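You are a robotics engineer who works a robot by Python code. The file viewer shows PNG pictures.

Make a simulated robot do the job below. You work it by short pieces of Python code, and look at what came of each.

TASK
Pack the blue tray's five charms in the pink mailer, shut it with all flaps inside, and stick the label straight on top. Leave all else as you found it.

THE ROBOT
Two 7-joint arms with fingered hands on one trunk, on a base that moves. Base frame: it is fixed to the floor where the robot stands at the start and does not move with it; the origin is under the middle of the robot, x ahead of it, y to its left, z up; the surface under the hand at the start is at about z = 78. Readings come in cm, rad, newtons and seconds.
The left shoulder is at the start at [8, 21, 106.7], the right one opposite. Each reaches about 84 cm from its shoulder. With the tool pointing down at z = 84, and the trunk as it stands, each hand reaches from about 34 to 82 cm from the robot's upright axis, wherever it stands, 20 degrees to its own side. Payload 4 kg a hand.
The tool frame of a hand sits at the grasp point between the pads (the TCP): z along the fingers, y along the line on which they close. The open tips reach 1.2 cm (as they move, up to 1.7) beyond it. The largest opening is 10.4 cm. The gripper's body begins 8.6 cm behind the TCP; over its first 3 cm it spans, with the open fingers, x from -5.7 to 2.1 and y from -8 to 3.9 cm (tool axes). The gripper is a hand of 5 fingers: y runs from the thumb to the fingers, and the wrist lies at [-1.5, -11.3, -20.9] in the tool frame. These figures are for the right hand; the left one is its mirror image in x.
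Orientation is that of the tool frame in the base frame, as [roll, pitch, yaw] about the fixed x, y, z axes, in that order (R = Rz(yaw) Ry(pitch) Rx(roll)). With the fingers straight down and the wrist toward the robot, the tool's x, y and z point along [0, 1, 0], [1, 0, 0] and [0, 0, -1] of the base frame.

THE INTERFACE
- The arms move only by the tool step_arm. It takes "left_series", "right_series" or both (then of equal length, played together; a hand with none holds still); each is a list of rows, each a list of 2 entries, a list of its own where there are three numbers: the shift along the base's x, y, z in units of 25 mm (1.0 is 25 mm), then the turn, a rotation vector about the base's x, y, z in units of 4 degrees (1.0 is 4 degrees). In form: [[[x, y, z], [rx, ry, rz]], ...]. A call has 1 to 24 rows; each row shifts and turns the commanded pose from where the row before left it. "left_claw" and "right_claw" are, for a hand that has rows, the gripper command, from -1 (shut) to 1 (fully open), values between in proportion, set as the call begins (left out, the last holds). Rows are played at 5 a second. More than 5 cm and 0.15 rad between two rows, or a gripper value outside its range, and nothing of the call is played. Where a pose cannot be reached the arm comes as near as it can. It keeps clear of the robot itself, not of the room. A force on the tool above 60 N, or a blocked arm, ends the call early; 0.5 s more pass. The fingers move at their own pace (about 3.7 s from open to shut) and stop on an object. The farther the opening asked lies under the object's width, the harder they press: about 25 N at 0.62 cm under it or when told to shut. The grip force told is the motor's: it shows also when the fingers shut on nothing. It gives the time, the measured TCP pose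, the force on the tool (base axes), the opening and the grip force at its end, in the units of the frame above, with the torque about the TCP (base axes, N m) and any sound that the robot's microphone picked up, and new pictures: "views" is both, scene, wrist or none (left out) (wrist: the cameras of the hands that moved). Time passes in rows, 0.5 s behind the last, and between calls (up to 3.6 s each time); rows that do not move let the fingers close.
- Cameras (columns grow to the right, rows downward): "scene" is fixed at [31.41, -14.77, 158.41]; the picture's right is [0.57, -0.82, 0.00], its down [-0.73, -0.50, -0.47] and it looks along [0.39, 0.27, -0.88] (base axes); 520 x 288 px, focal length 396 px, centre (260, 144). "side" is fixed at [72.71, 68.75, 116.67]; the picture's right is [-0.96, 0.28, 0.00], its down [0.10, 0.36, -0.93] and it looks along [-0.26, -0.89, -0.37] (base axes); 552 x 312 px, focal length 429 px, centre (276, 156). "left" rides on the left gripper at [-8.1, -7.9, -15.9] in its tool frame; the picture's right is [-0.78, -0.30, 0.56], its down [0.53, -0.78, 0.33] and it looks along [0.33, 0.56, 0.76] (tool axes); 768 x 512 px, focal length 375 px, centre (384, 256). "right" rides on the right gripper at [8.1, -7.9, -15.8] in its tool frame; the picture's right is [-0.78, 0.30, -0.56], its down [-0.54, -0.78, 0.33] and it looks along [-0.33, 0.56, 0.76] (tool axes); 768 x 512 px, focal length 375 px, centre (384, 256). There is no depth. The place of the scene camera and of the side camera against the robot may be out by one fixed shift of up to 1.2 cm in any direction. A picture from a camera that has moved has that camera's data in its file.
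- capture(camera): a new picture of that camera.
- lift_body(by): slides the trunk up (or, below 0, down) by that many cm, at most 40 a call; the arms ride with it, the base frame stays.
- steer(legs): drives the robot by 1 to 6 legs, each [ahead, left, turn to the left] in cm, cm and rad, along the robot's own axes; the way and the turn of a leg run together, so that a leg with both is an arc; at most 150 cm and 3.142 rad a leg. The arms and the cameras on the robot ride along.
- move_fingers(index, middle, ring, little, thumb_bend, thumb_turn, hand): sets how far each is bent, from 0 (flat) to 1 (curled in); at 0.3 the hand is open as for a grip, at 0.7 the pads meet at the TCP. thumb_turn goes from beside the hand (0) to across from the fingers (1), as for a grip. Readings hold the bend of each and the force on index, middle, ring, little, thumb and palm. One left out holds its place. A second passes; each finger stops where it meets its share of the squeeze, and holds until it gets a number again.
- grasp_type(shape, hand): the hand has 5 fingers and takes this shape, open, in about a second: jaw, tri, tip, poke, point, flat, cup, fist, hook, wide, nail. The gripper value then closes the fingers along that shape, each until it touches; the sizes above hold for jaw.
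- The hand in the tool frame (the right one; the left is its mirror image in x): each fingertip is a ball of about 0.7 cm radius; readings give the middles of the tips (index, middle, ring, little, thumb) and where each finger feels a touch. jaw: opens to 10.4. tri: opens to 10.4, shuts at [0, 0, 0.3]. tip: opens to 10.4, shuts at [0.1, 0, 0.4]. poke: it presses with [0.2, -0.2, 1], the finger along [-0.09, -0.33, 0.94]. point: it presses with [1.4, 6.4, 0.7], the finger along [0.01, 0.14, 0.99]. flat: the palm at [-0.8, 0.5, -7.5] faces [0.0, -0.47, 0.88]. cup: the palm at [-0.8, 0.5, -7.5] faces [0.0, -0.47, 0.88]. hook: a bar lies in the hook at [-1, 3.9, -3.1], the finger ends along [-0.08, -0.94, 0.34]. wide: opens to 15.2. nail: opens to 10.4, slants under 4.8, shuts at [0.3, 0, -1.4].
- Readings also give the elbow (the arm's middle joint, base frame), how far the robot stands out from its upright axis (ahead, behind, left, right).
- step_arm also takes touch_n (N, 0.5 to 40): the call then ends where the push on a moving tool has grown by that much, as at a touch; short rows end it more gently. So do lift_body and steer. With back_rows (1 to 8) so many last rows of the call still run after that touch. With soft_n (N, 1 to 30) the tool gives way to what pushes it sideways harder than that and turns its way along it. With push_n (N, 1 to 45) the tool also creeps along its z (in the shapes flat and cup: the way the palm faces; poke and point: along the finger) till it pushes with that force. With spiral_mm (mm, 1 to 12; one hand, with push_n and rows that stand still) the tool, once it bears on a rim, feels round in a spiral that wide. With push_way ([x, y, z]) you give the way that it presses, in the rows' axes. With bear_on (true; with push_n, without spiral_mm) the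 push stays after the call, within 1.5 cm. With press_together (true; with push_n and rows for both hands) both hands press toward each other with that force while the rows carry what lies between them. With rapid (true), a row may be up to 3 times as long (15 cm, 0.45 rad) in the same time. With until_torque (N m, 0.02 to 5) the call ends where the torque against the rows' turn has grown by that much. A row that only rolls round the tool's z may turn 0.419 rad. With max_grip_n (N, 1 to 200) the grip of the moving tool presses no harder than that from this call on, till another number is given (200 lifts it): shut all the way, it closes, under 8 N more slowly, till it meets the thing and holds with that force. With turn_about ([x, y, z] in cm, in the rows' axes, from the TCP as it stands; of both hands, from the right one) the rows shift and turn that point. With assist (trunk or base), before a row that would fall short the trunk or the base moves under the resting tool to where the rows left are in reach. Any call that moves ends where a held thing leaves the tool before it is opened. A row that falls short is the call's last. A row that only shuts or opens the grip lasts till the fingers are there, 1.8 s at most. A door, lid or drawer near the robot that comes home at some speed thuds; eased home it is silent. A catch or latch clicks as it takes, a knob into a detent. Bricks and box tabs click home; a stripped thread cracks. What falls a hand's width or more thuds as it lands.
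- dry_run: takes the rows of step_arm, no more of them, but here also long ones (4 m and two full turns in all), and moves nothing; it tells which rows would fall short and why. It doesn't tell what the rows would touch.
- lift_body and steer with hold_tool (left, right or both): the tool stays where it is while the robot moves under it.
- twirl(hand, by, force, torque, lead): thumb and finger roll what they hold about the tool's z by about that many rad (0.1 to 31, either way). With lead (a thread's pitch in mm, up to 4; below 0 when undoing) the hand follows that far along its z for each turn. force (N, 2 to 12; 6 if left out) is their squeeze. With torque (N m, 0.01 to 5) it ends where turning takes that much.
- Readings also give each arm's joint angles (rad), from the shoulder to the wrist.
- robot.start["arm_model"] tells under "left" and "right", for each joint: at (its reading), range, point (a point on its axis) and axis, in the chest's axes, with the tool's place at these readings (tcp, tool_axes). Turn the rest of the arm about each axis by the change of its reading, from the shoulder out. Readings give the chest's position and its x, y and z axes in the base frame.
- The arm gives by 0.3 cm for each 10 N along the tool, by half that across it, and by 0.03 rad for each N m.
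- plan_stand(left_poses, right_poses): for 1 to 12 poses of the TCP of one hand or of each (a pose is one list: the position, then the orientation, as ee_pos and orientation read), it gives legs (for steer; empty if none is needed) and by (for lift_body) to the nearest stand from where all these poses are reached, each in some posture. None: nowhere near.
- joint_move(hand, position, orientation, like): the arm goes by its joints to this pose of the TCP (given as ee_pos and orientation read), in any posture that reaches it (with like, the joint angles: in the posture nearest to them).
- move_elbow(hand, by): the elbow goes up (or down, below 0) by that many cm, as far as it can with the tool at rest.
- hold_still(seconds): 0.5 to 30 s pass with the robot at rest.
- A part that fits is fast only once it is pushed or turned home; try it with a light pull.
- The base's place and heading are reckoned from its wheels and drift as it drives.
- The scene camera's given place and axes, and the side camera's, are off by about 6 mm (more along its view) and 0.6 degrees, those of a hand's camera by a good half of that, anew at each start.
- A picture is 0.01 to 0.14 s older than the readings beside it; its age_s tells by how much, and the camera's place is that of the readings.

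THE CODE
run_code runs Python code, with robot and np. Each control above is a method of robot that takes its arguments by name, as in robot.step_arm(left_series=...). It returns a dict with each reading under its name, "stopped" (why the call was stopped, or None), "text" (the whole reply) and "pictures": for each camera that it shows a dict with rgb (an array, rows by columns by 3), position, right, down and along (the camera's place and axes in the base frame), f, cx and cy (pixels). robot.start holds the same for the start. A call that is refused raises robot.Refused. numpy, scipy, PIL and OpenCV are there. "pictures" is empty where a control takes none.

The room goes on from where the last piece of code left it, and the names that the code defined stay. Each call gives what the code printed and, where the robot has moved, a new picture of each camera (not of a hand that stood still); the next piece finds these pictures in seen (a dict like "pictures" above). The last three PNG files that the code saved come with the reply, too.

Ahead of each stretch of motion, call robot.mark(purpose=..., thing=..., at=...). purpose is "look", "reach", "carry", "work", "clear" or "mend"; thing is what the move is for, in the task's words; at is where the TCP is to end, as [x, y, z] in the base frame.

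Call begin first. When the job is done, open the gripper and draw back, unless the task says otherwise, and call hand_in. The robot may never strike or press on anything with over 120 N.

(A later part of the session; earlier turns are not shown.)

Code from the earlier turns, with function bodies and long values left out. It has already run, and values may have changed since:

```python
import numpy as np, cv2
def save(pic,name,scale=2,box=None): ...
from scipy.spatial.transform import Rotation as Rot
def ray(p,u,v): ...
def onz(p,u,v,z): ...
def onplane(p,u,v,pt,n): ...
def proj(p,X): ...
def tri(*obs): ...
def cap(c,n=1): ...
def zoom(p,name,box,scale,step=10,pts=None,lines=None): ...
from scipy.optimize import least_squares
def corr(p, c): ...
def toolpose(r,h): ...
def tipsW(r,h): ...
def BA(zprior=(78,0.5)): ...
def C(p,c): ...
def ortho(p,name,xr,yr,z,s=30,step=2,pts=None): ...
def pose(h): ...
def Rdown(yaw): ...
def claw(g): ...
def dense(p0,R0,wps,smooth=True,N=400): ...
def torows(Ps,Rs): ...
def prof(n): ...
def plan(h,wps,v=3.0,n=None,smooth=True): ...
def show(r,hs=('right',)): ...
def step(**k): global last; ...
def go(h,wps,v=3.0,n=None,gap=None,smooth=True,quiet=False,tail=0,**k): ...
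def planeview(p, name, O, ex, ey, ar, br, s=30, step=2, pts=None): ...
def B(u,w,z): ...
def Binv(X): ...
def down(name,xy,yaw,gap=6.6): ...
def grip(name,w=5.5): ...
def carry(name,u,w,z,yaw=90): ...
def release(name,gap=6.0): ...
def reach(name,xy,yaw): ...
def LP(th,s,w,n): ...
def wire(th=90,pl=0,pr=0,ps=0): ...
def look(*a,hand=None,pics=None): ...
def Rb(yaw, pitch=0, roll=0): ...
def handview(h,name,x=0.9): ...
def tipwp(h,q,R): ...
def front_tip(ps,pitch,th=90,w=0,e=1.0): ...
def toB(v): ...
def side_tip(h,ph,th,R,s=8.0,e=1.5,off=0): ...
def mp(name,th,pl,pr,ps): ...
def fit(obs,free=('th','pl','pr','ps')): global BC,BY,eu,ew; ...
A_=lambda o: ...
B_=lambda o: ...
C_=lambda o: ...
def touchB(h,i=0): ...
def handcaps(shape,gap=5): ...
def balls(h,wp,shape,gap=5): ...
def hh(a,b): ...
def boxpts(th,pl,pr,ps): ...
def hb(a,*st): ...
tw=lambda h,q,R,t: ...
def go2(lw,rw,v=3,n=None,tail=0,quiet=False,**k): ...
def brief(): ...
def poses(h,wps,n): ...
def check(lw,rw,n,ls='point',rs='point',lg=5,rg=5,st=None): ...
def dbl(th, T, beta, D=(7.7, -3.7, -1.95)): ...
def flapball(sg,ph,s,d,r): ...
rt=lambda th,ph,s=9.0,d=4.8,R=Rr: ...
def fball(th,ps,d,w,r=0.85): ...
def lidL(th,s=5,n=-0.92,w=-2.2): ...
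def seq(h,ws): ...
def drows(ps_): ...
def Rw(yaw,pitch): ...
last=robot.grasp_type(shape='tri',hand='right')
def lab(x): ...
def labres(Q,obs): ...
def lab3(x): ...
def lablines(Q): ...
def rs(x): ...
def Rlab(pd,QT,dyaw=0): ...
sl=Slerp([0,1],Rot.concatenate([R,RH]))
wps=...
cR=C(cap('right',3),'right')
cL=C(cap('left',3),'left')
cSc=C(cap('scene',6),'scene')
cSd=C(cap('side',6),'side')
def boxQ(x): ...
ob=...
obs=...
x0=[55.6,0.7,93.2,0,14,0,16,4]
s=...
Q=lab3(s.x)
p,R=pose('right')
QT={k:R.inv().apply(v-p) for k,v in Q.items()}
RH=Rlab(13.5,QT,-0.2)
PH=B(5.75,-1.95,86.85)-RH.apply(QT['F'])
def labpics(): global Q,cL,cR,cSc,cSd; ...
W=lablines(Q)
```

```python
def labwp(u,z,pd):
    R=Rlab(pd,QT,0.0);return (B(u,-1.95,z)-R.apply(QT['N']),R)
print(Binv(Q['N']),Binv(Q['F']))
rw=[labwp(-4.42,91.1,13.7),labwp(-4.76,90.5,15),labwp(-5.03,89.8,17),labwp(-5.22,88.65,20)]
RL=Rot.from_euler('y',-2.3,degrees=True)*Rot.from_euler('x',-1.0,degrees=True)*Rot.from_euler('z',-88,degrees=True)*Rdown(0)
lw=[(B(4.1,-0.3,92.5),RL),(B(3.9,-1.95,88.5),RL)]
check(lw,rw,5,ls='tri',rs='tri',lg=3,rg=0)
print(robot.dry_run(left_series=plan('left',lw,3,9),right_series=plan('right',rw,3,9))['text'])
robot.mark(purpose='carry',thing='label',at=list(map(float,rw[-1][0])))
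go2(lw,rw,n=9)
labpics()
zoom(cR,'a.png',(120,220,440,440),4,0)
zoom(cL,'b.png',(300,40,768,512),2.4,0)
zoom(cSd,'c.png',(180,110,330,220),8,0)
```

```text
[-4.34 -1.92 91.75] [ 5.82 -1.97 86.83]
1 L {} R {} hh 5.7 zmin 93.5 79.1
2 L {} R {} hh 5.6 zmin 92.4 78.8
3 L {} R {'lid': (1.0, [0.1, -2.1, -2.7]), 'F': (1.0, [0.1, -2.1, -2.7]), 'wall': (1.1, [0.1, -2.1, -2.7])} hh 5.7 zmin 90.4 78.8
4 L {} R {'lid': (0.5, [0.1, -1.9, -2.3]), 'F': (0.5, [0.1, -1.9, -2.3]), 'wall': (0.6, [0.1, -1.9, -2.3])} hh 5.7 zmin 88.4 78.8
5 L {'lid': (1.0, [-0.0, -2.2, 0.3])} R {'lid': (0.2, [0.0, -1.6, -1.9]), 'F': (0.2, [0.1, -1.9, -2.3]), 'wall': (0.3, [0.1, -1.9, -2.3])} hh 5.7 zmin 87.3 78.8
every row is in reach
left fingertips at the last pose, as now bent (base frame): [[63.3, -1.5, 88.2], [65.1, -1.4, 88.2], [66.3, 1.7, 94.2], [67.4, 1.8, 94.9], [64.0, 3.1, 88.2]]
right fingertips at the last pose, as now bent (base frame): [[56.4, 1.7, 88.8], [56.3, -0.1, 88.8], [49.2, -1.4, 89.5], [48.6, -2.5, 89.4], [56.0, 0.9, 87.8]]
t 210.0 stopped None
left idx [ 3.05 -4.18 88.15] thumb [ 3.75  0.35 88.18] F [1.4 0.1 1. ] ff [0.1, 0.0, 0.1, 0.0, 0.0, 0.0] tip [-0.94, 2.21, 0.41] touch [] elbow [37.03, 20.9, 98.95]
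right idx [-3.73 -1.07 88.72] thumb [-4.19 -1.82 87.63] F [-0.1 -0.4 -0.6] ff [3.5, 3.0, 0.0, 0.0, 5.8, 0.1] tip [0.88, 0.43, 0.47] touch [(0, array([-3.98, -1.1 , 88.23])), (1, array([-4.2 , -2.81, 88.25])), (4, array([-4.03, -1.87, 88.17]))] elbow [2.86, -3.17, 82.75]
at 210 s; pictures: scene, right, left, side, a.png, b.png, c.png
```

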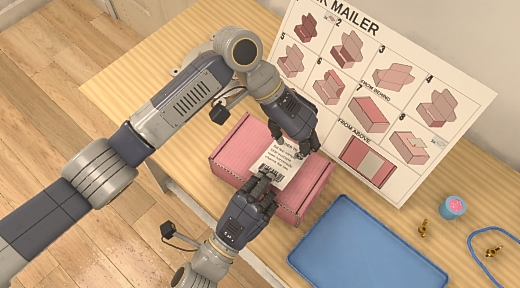

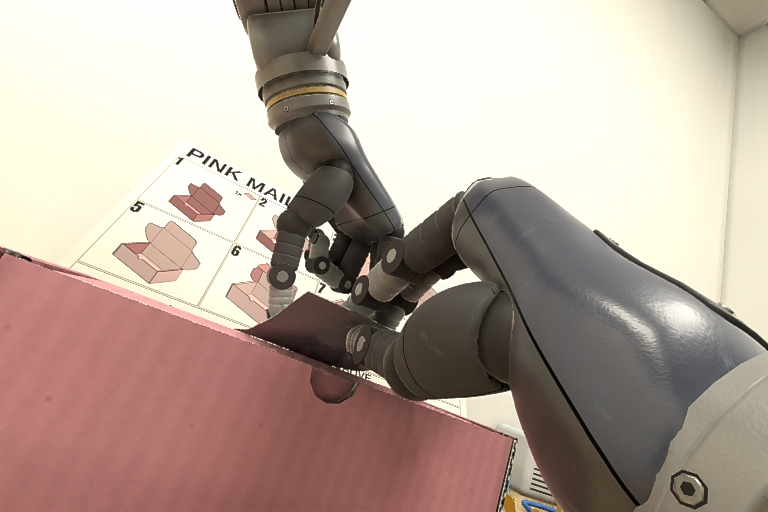

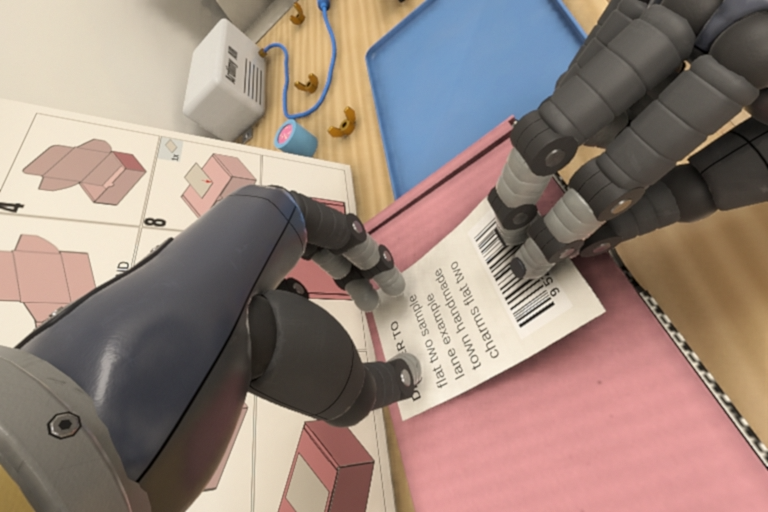

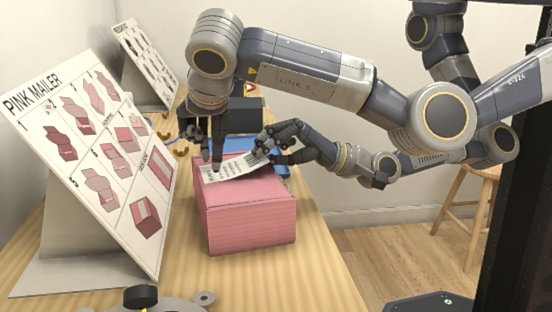

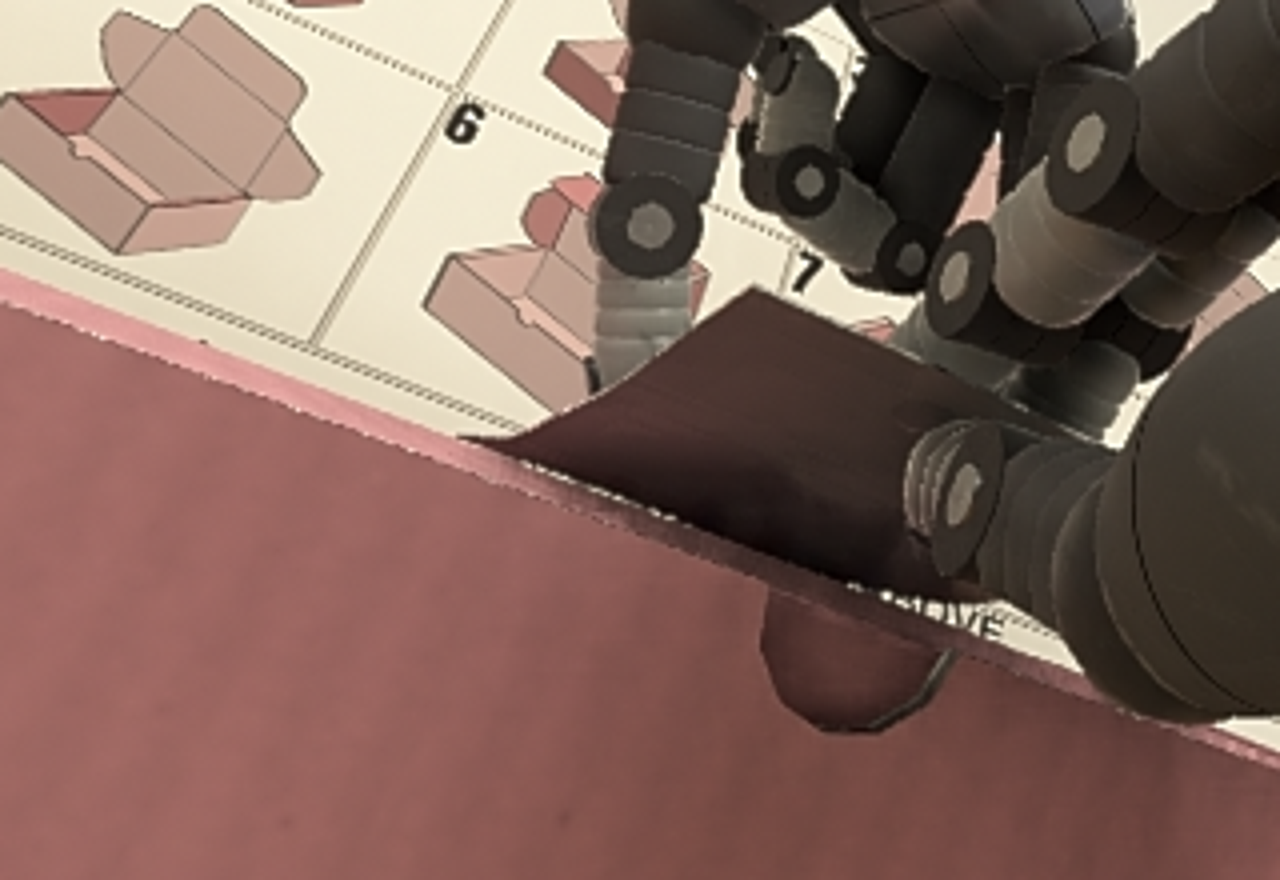

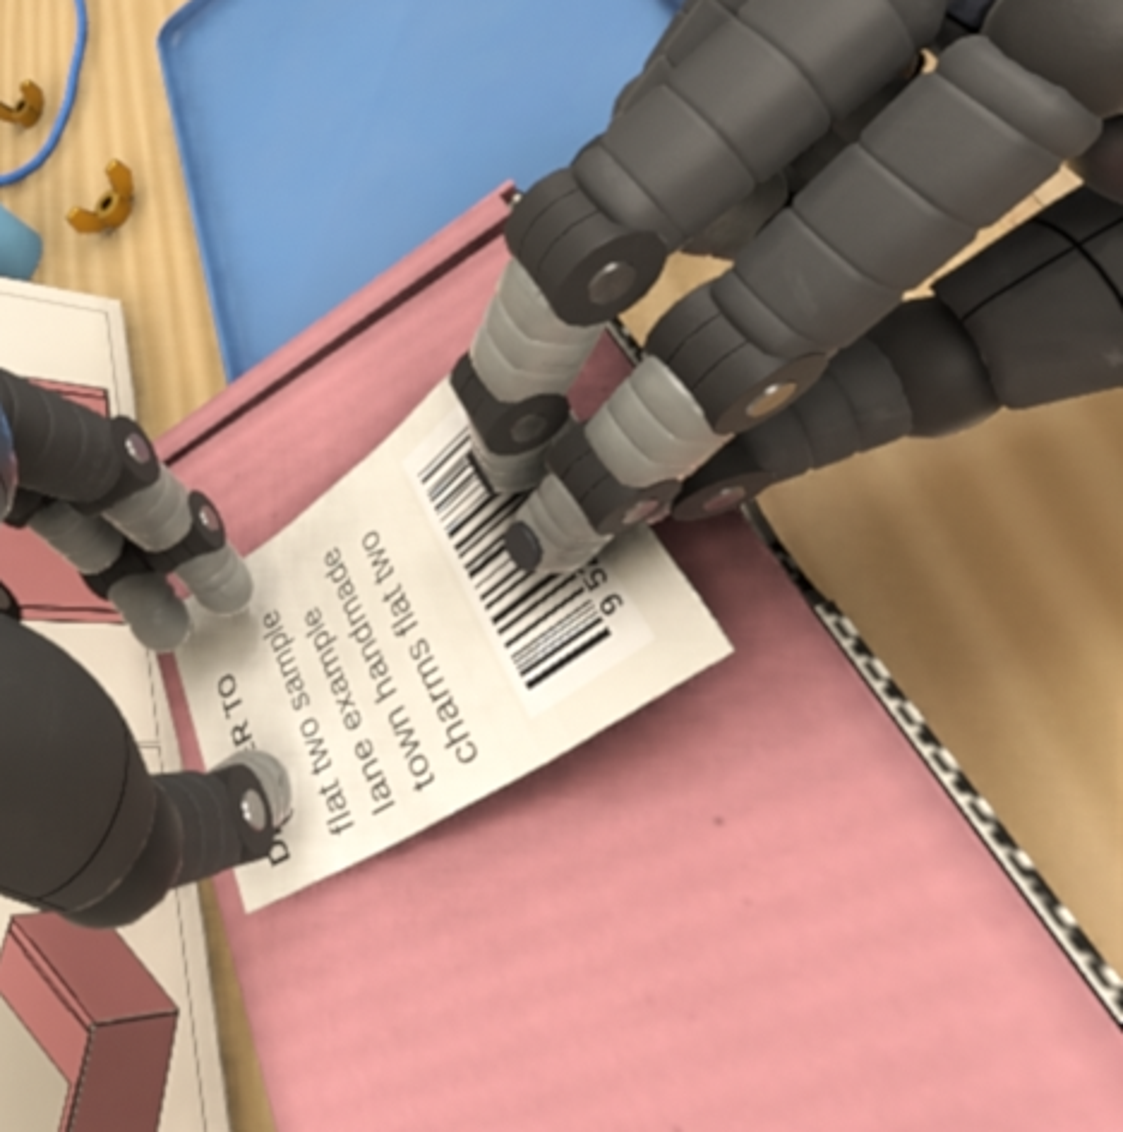

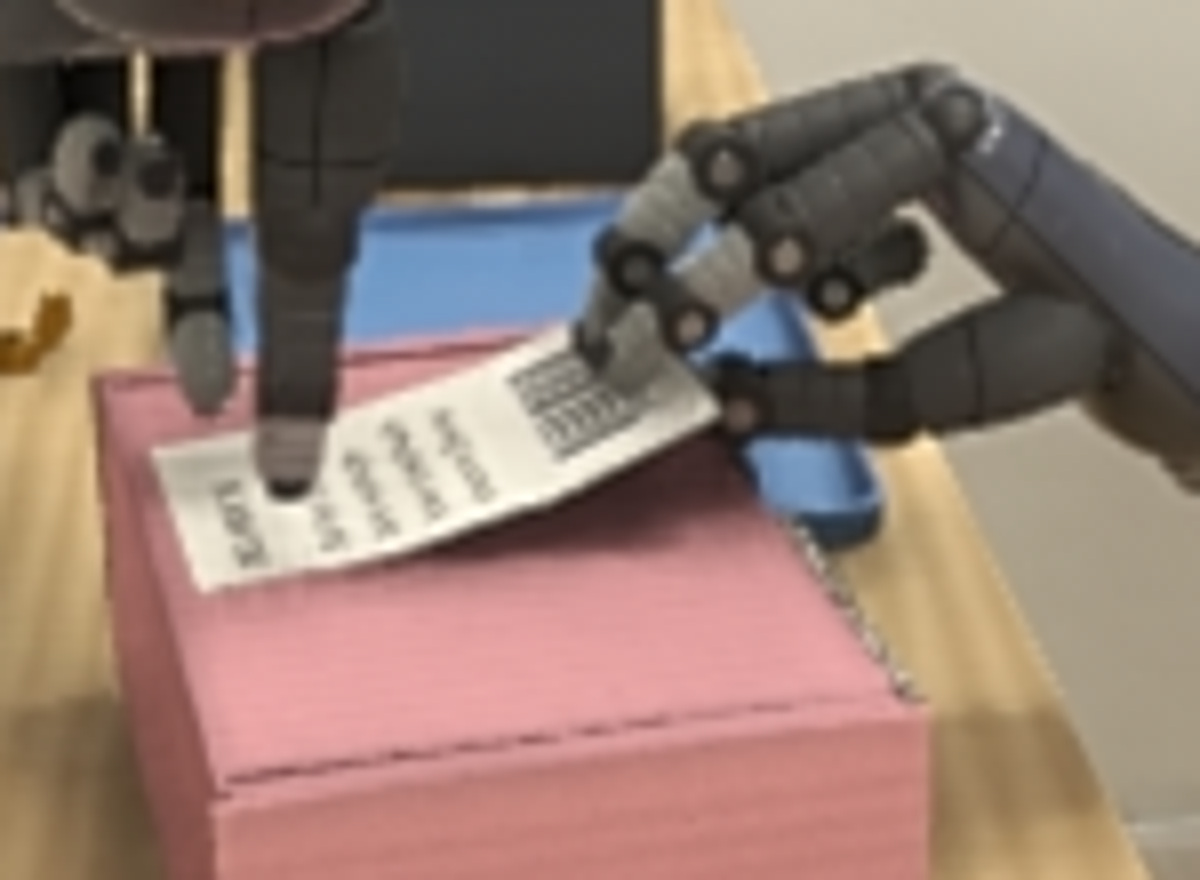

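```python
ortho(cL,'a.png',(52,69),(-10,15),86.2,45,2)
ortho(cSc,'b.png',(52,69),(-10,15),86.2,45,2)
for nm,uv in dict(FL=(248,913),Fmid=(176,660),back1=(277,1128),back2=(162,670)).items(): print(nm,Binv(onz(cL,300+uv[0]/2.4,40+uv[1]/2.4,86.25)))
for nm,uv in dict(FL=(204,593),FR=(150,449),back1=(213,800),back2=(96,376)).items(): print(nm,Binv(onz(cSd,180+uv[0]/8,110+uv[1]/8,86.2)))
```

```text
FL [ 5.84  2.21 86.25]
Fmid [ 5.94 -4.05 86.25]
back1 [ 6.49  6.04 86.25]
back2 [ 6.43 -4.01 86.25]
FL [ 5.81  2.31 86.2 ]
FR [ 6.02 -5.39 86.2 ]
back1 [ 6.75 10.89 86.2 ]
back2 [  6.74 -10.08  86.2 ]
at 210 s; pictures: a.png, b.png
```

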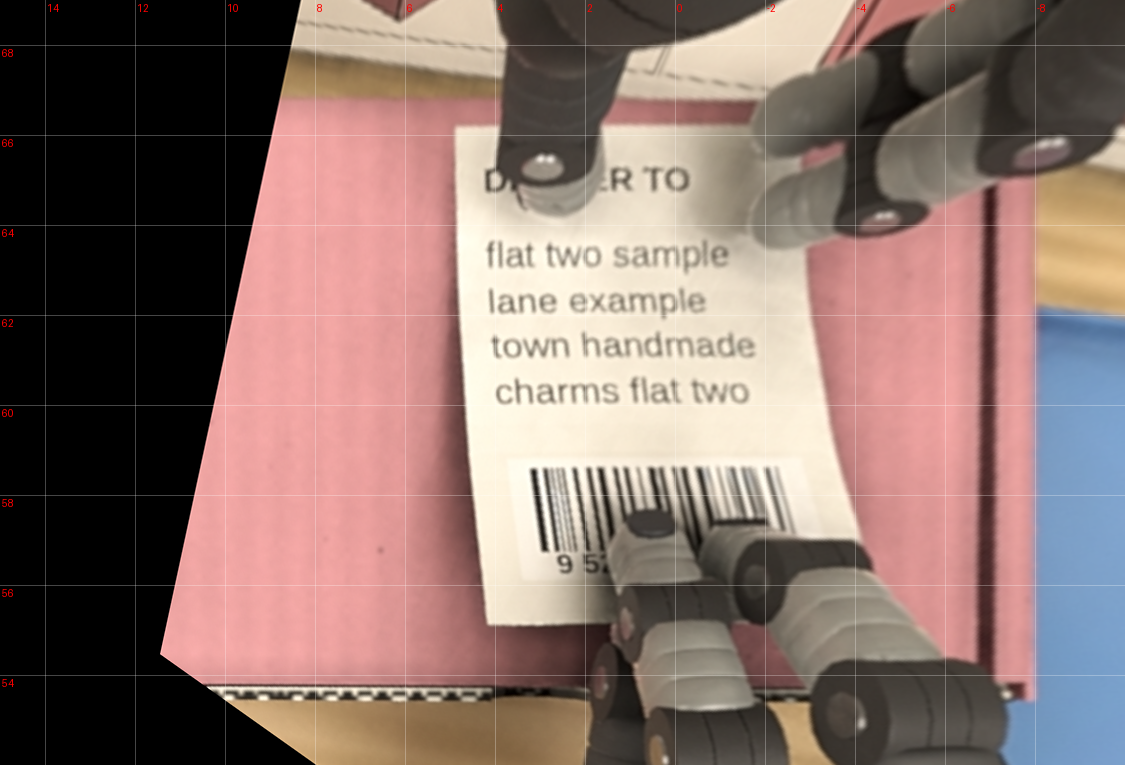

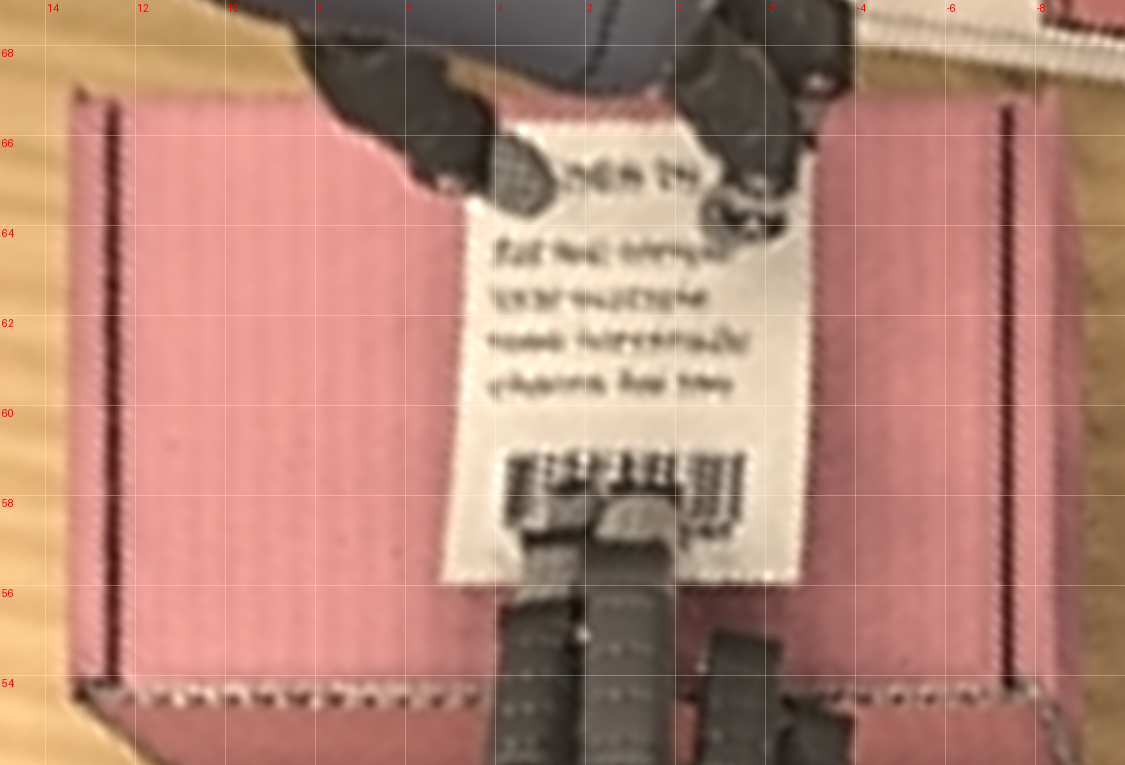

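```python
p,R=pose('left')
robot.mark(purpose='work',thing='label',at=list(map(float,p+[0,0,-1.5])))
step(left_series=[[[0,0,-d/2.5],[0,0,0]] for d in(0.45,0.4,0.25,0.15,0.15,0.15)],touch_n=5);brief();print(pose('left')[0])
labpics()
zoom(cR,'a.png',(120,220,440,440),4,0)
ortho(cL,'b.png',(52,69),(-10,15),86.2,45,2)
```

```text
t 211.7 stopped stopped in row 6 (left hand): the force on the tool changed by as much as was asked; the commanded pose now lies on the row's line, as far along as the tool got
left idx [ 3.01 -4.18 87.04] thumb [ 3.71  0.35 87.05] F [ 0.4  0.7 -0.1] ff [0.0, 0.0, 0.0, 0.1, 0.1, 0.1] tip [-0.94, 2.21, 0.41] touch [] elbow [36.95, 20.85, 98.82]
right idx [-3.73 -1.06 88.73] thumb [-4.19 -1.81 87.64] F [-0.1 -0.2  0. ] ff [3.1, 3.4, 0.0, 0.1, 6.2, 0.0] tip [0.88, 0.43, 0.47] touch [(0, array([-3.87, -0.97, 88.2 ])), (1, array([-4.09, -2.74, 88.2 ])), (4, array([-4.12, -1.77, 88.16]))] elbow [2.86, -3.17, 82.75]
  > stopped in row 6 (left hand): the force on the tool changed by as much as was asked; the commanded pose now lies on the row's line, as far along as the tool got
[64.11  0.76 87.44]
at 212 s; pictures: scene, left, side, a.png, b.png
```

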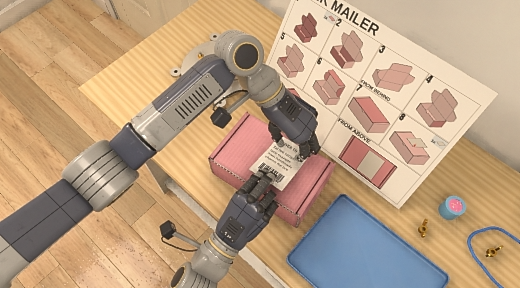

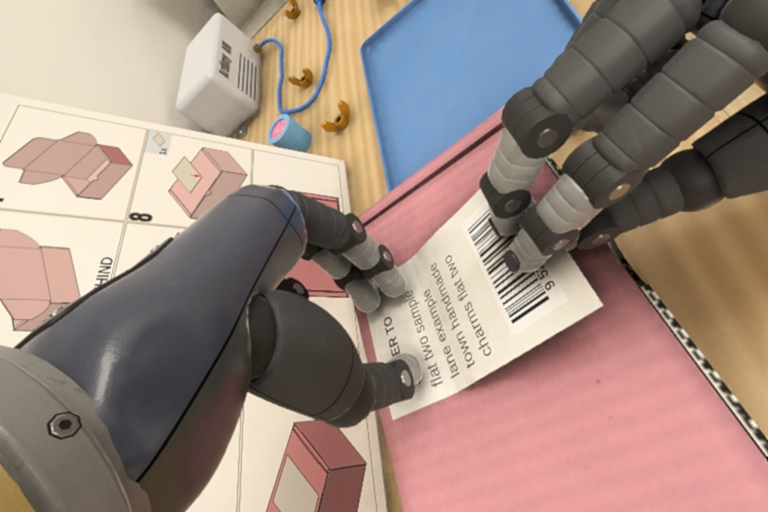

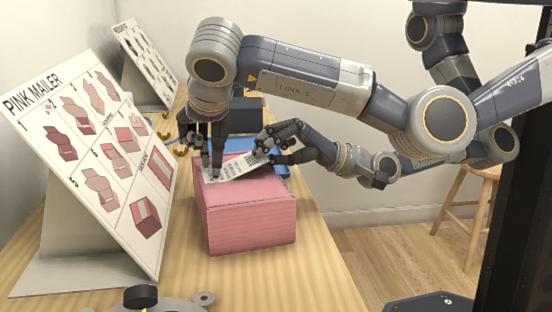

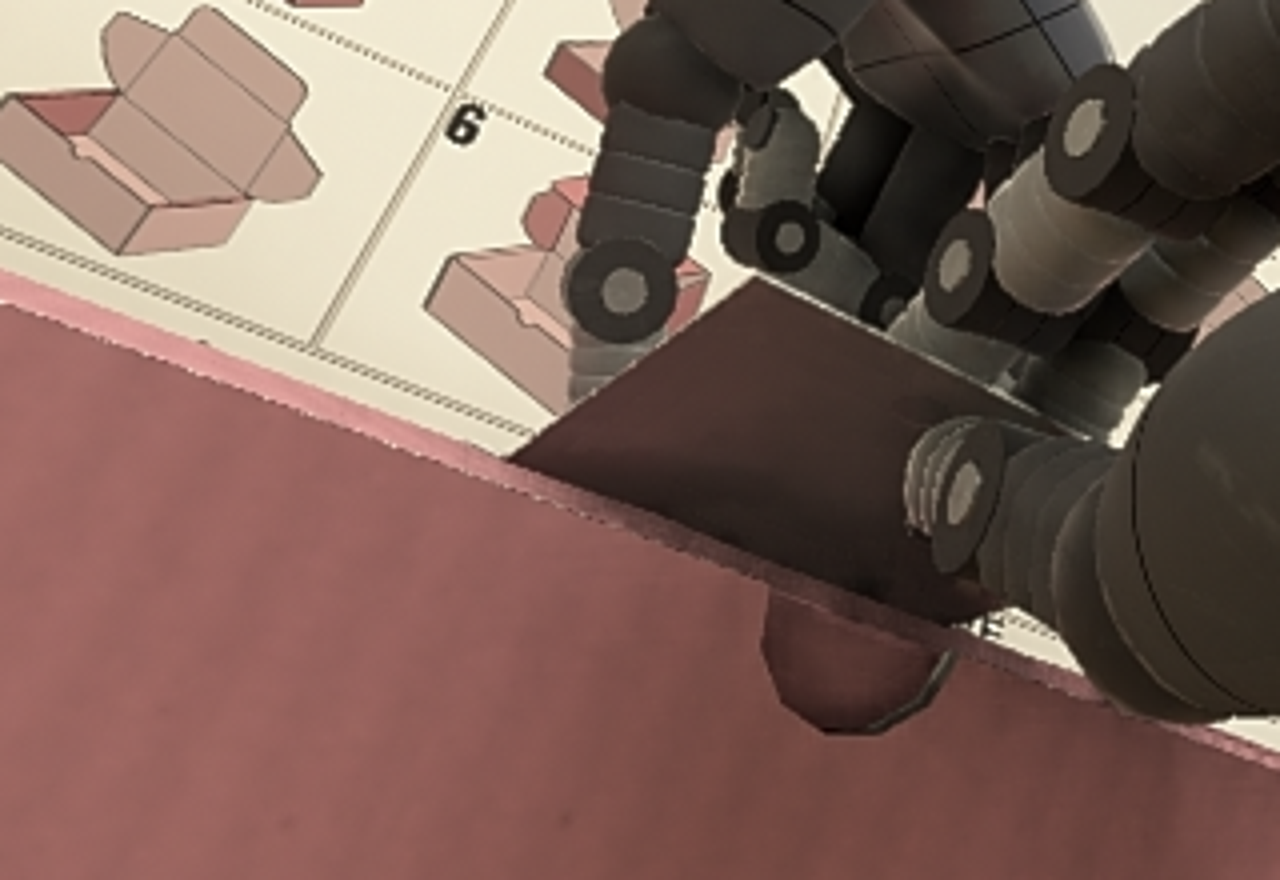

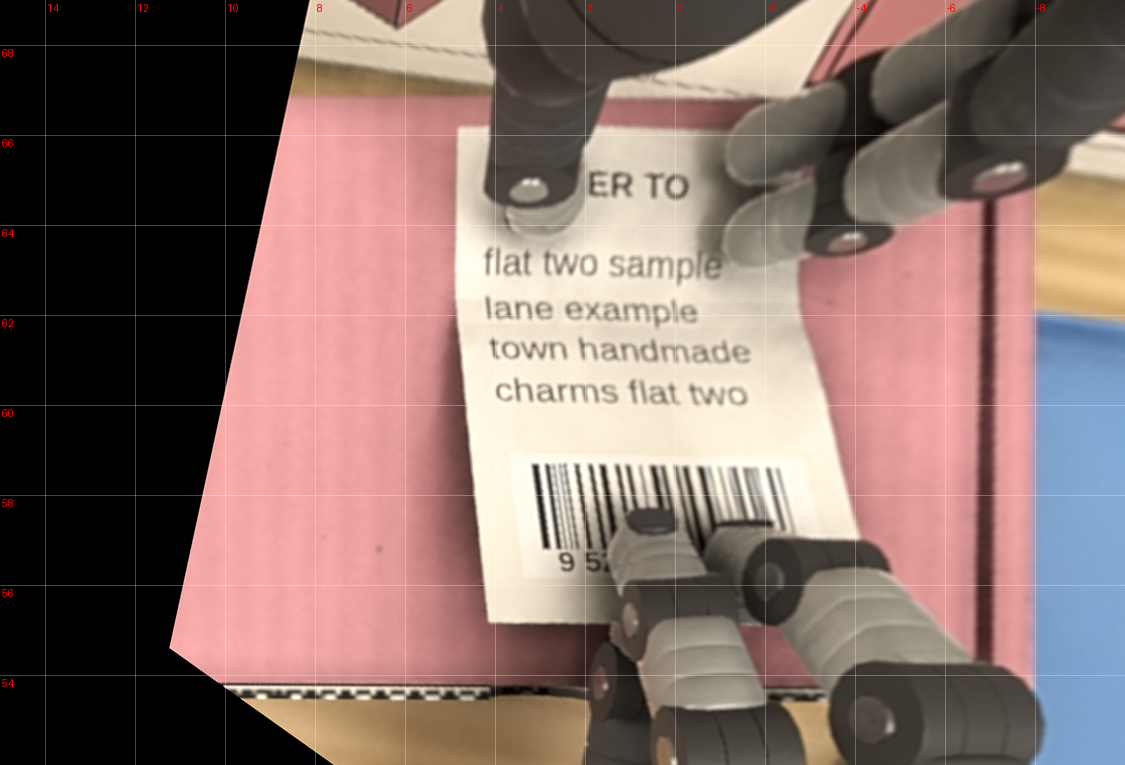

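```python
p,R=pose('right')
robot.mark(purpose='clear',thing='label',at=list(map(float,p+[-4.5,0,0.7])))
Rr=np.array([(0,0,0),(0,0,0.1),(0,0,0.3),(-0.2,0,0.45),(-0.9,0,0.5),(-2.0,0,0.5),(-3.3,0,0.6),(-4.5,0,0.7)])
L=np.array([(0,0,0),(0,0,-0.25)]+[(0,0,-0.33)]*6)
step(left_series=drows(L),right_series=drows(Rr),right_claw=claw(1.4));brief();print(pose('left')[0])
labpics()
zoom(cR,'a.png',(120,220,440,440),4,0)
ortho(cL,'b.png',(52,69),(-10,15),86.1,45,2)
zoom(cSd,'c.png',(180,110,330,220),8,0)
```

```text
t 214.8 stopped None
left idx [ 2.84 -4.2  86.55] thumb [ 3.54  0.33 86.56] F [ 0.7  0.2 -0.8] ff [0.0, 0.0, 0.0, 0.1, 0.0, 0.0] tip [-0.94, 2.21, 0.41] touch [] elbow [36.97, 21.19, 98.34]
right idx [-7.99 -1.21 90.47] thumb [-8.78 -1.76 87.76] F [-0.2 -0.7 -0.8] ff [0.0, 0.0, 0.0, 0.0, 0.4, 0.0] tip [0.95, 1.38, 0.4] touch [(4, array([-8.59, -1.86, 88.33]))] elbow [-0.4, -8.3, 80.91]
[63.94  0.74 86.95]
at 215 s; pictures: scene, right, left, side, a.png, b.png, c.png
```

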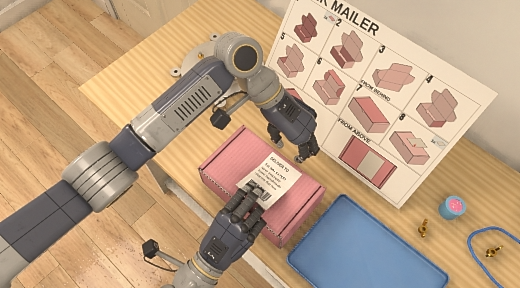

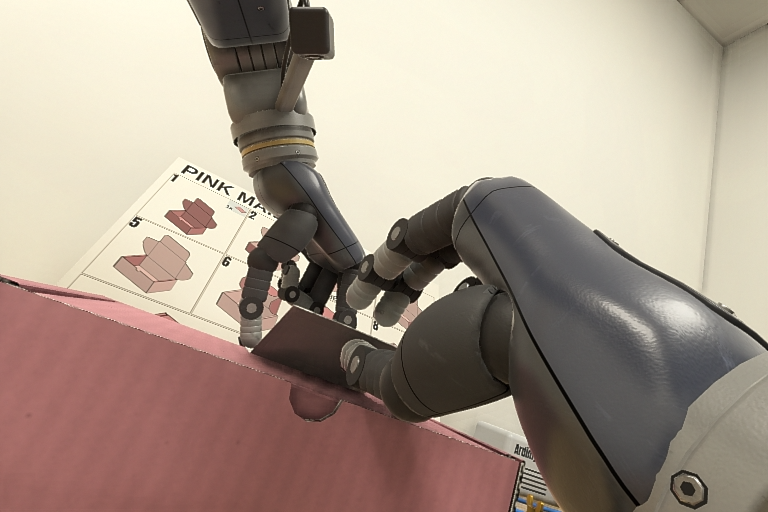

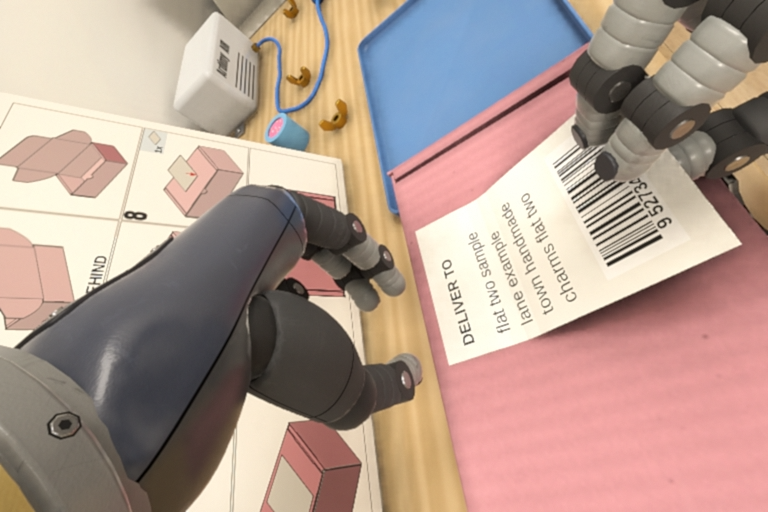

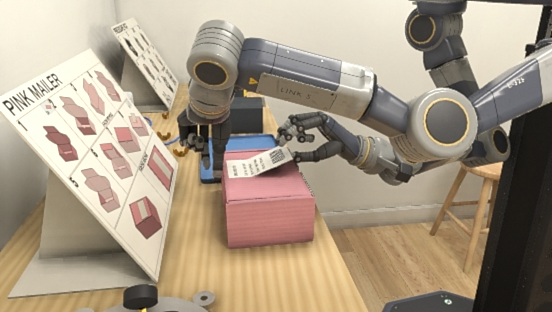

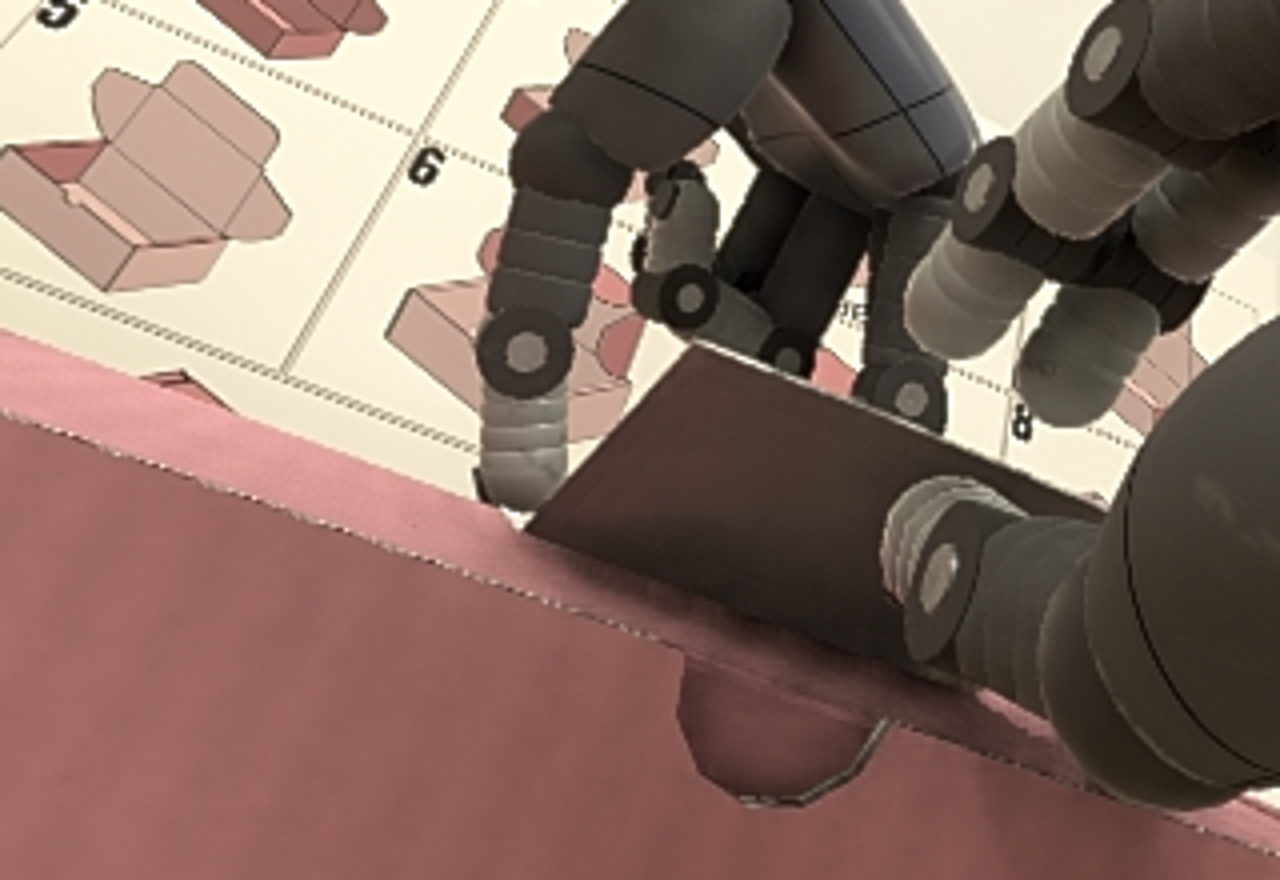

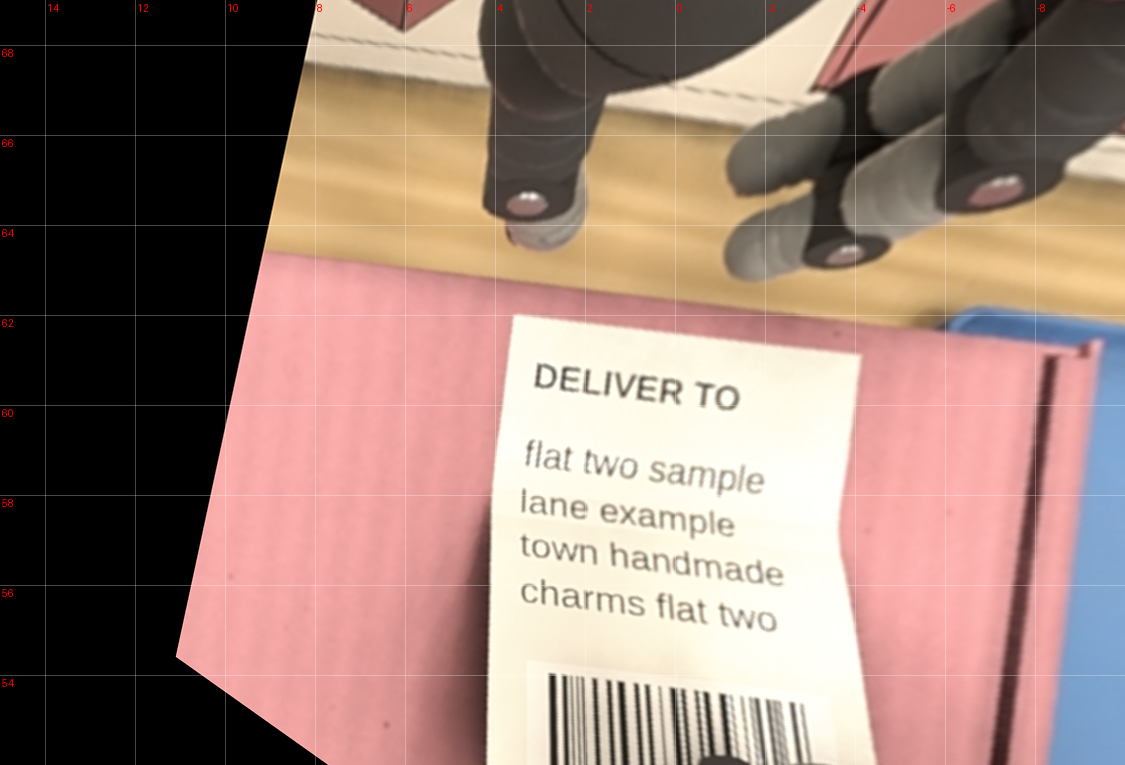

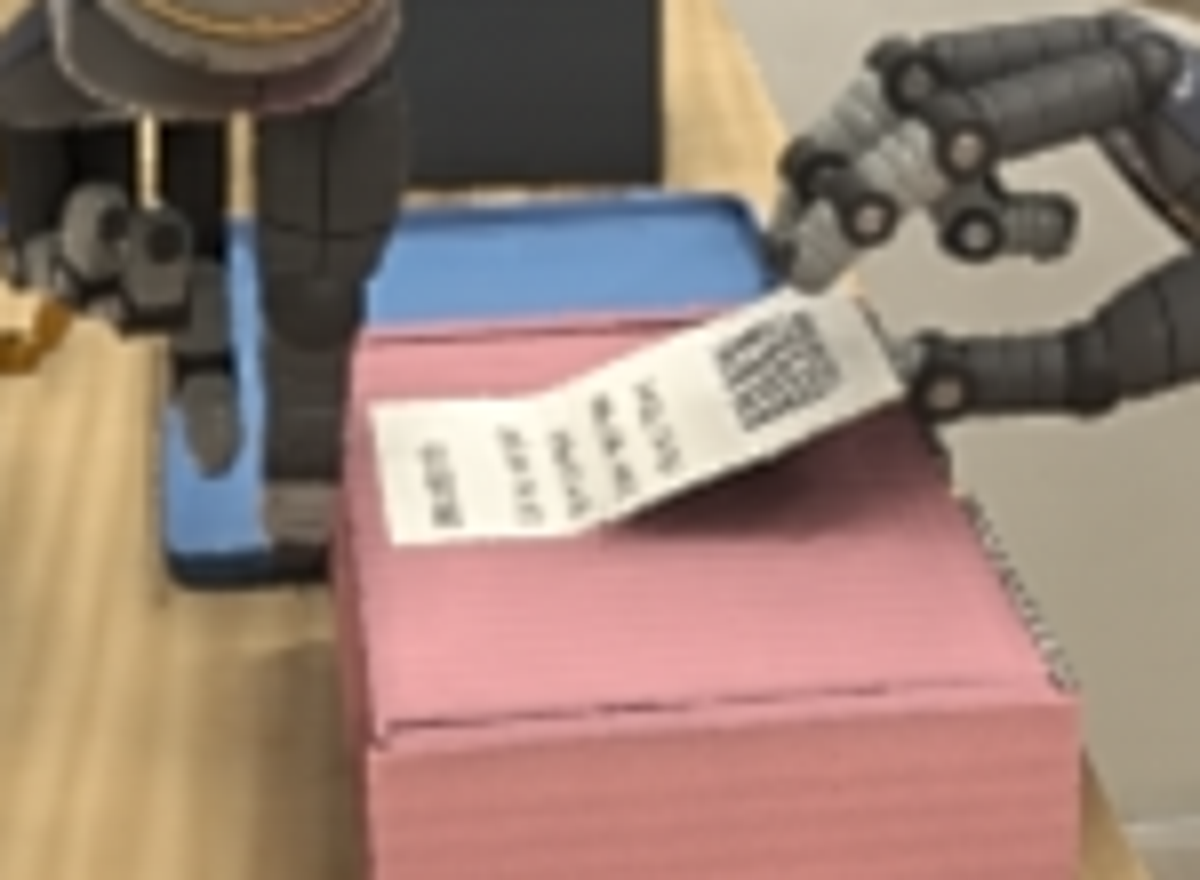

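```python
zoom(cSc,'a.png',(185,110,345,260),7,10)
ortho(cSc,'b.png',(45,68),(-14,15),86.15,40,2)
zoom(cL,'c.png',(380,20,768,400),3,20)
print(last['text'])
```

```text
t: 214.8
left_ee_pos: [63.94, 0.74, 86.95]
left_orientation: [3.121, -0.041, 0.04]
left_wrist_force: [0.7, 0.2, -0.8]
left_moment: [-0.01, 0.02, 0.02]
left_finger_gap: 3.06
left_finger_force: 0.0
left_shape: tri
left_bend: [0.58, 0.59, 0.95, 0.96, 0.58, 1.0]
left_finger forces: [0.0, 0.0, 0.0, 0.1, 0.0, 0.0]
left_fingertips: [[-0.94, 2.21, 0.41], [0.87, 2.19, 0.44], [2.48, -0.79, -5.56], [3.61, -0.71, -6.19], [-0.05, -2.28, 0.34]]
left_joint angles: [-0.024, 1.346, -0.475, 0.553, 1.094, -1.566, -1.185]
left_elbow: [36.97, 21.19, 98.34]
right_ee_pos: [51.48, 0.74, 89.14]
right_orientation: [1.835, -0.114, 1.511]
right_wrist_force: [-0.2, -0.7, -0.8]
right_moment: [-0.02, 0.02, -0.01]
right_finger_gap: 1.38
right_finger_force: 0.0
right_shape: tri
right_bend: [0.64, 0.65, 0.95, 0.96, 0.65, 1.0]
right_finger forces: [0.0, 0.0, 0.0, 0.0, 0.4, 0.0]
right_fingertips: [[0.95, 1.38, 0.4], [-0.93, 1.41, 0.38], [-2.51, -0.73, -5.44], [-3.61, -0.97, -6.23], [0.05, -1.35, 0.36]]
right_touch: [-, -, -, -, [0.02, -0.74, 0.4]]
right_joint angles: [1.122, -0.52, -1.517, 1.648, 0.37, 0.569, -0.866]
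right_elbow: [-0.4, -8.3, 80.91]
left joints allow a turn about the tool's z of: [0.175, -2.793]
right joints allow a turn about the tool's z of: [4.014, -5.236]
trunk travel left (down, up): [-44.2, 39.8]
robot x, y, heading: [0.13, -0.41, 0.002]
stands out: [70.0, 27.0, 27.9, 29.8]
chest position: [0.25, 0.11, 106.73]
chest axes: [[1.0, 0.0, -0.0026], [0.0, 1.0, -0.0004], [0.0026, 0.0004, 1.0]]
at 215 s; pictures: a.png, b.png, c.png
```

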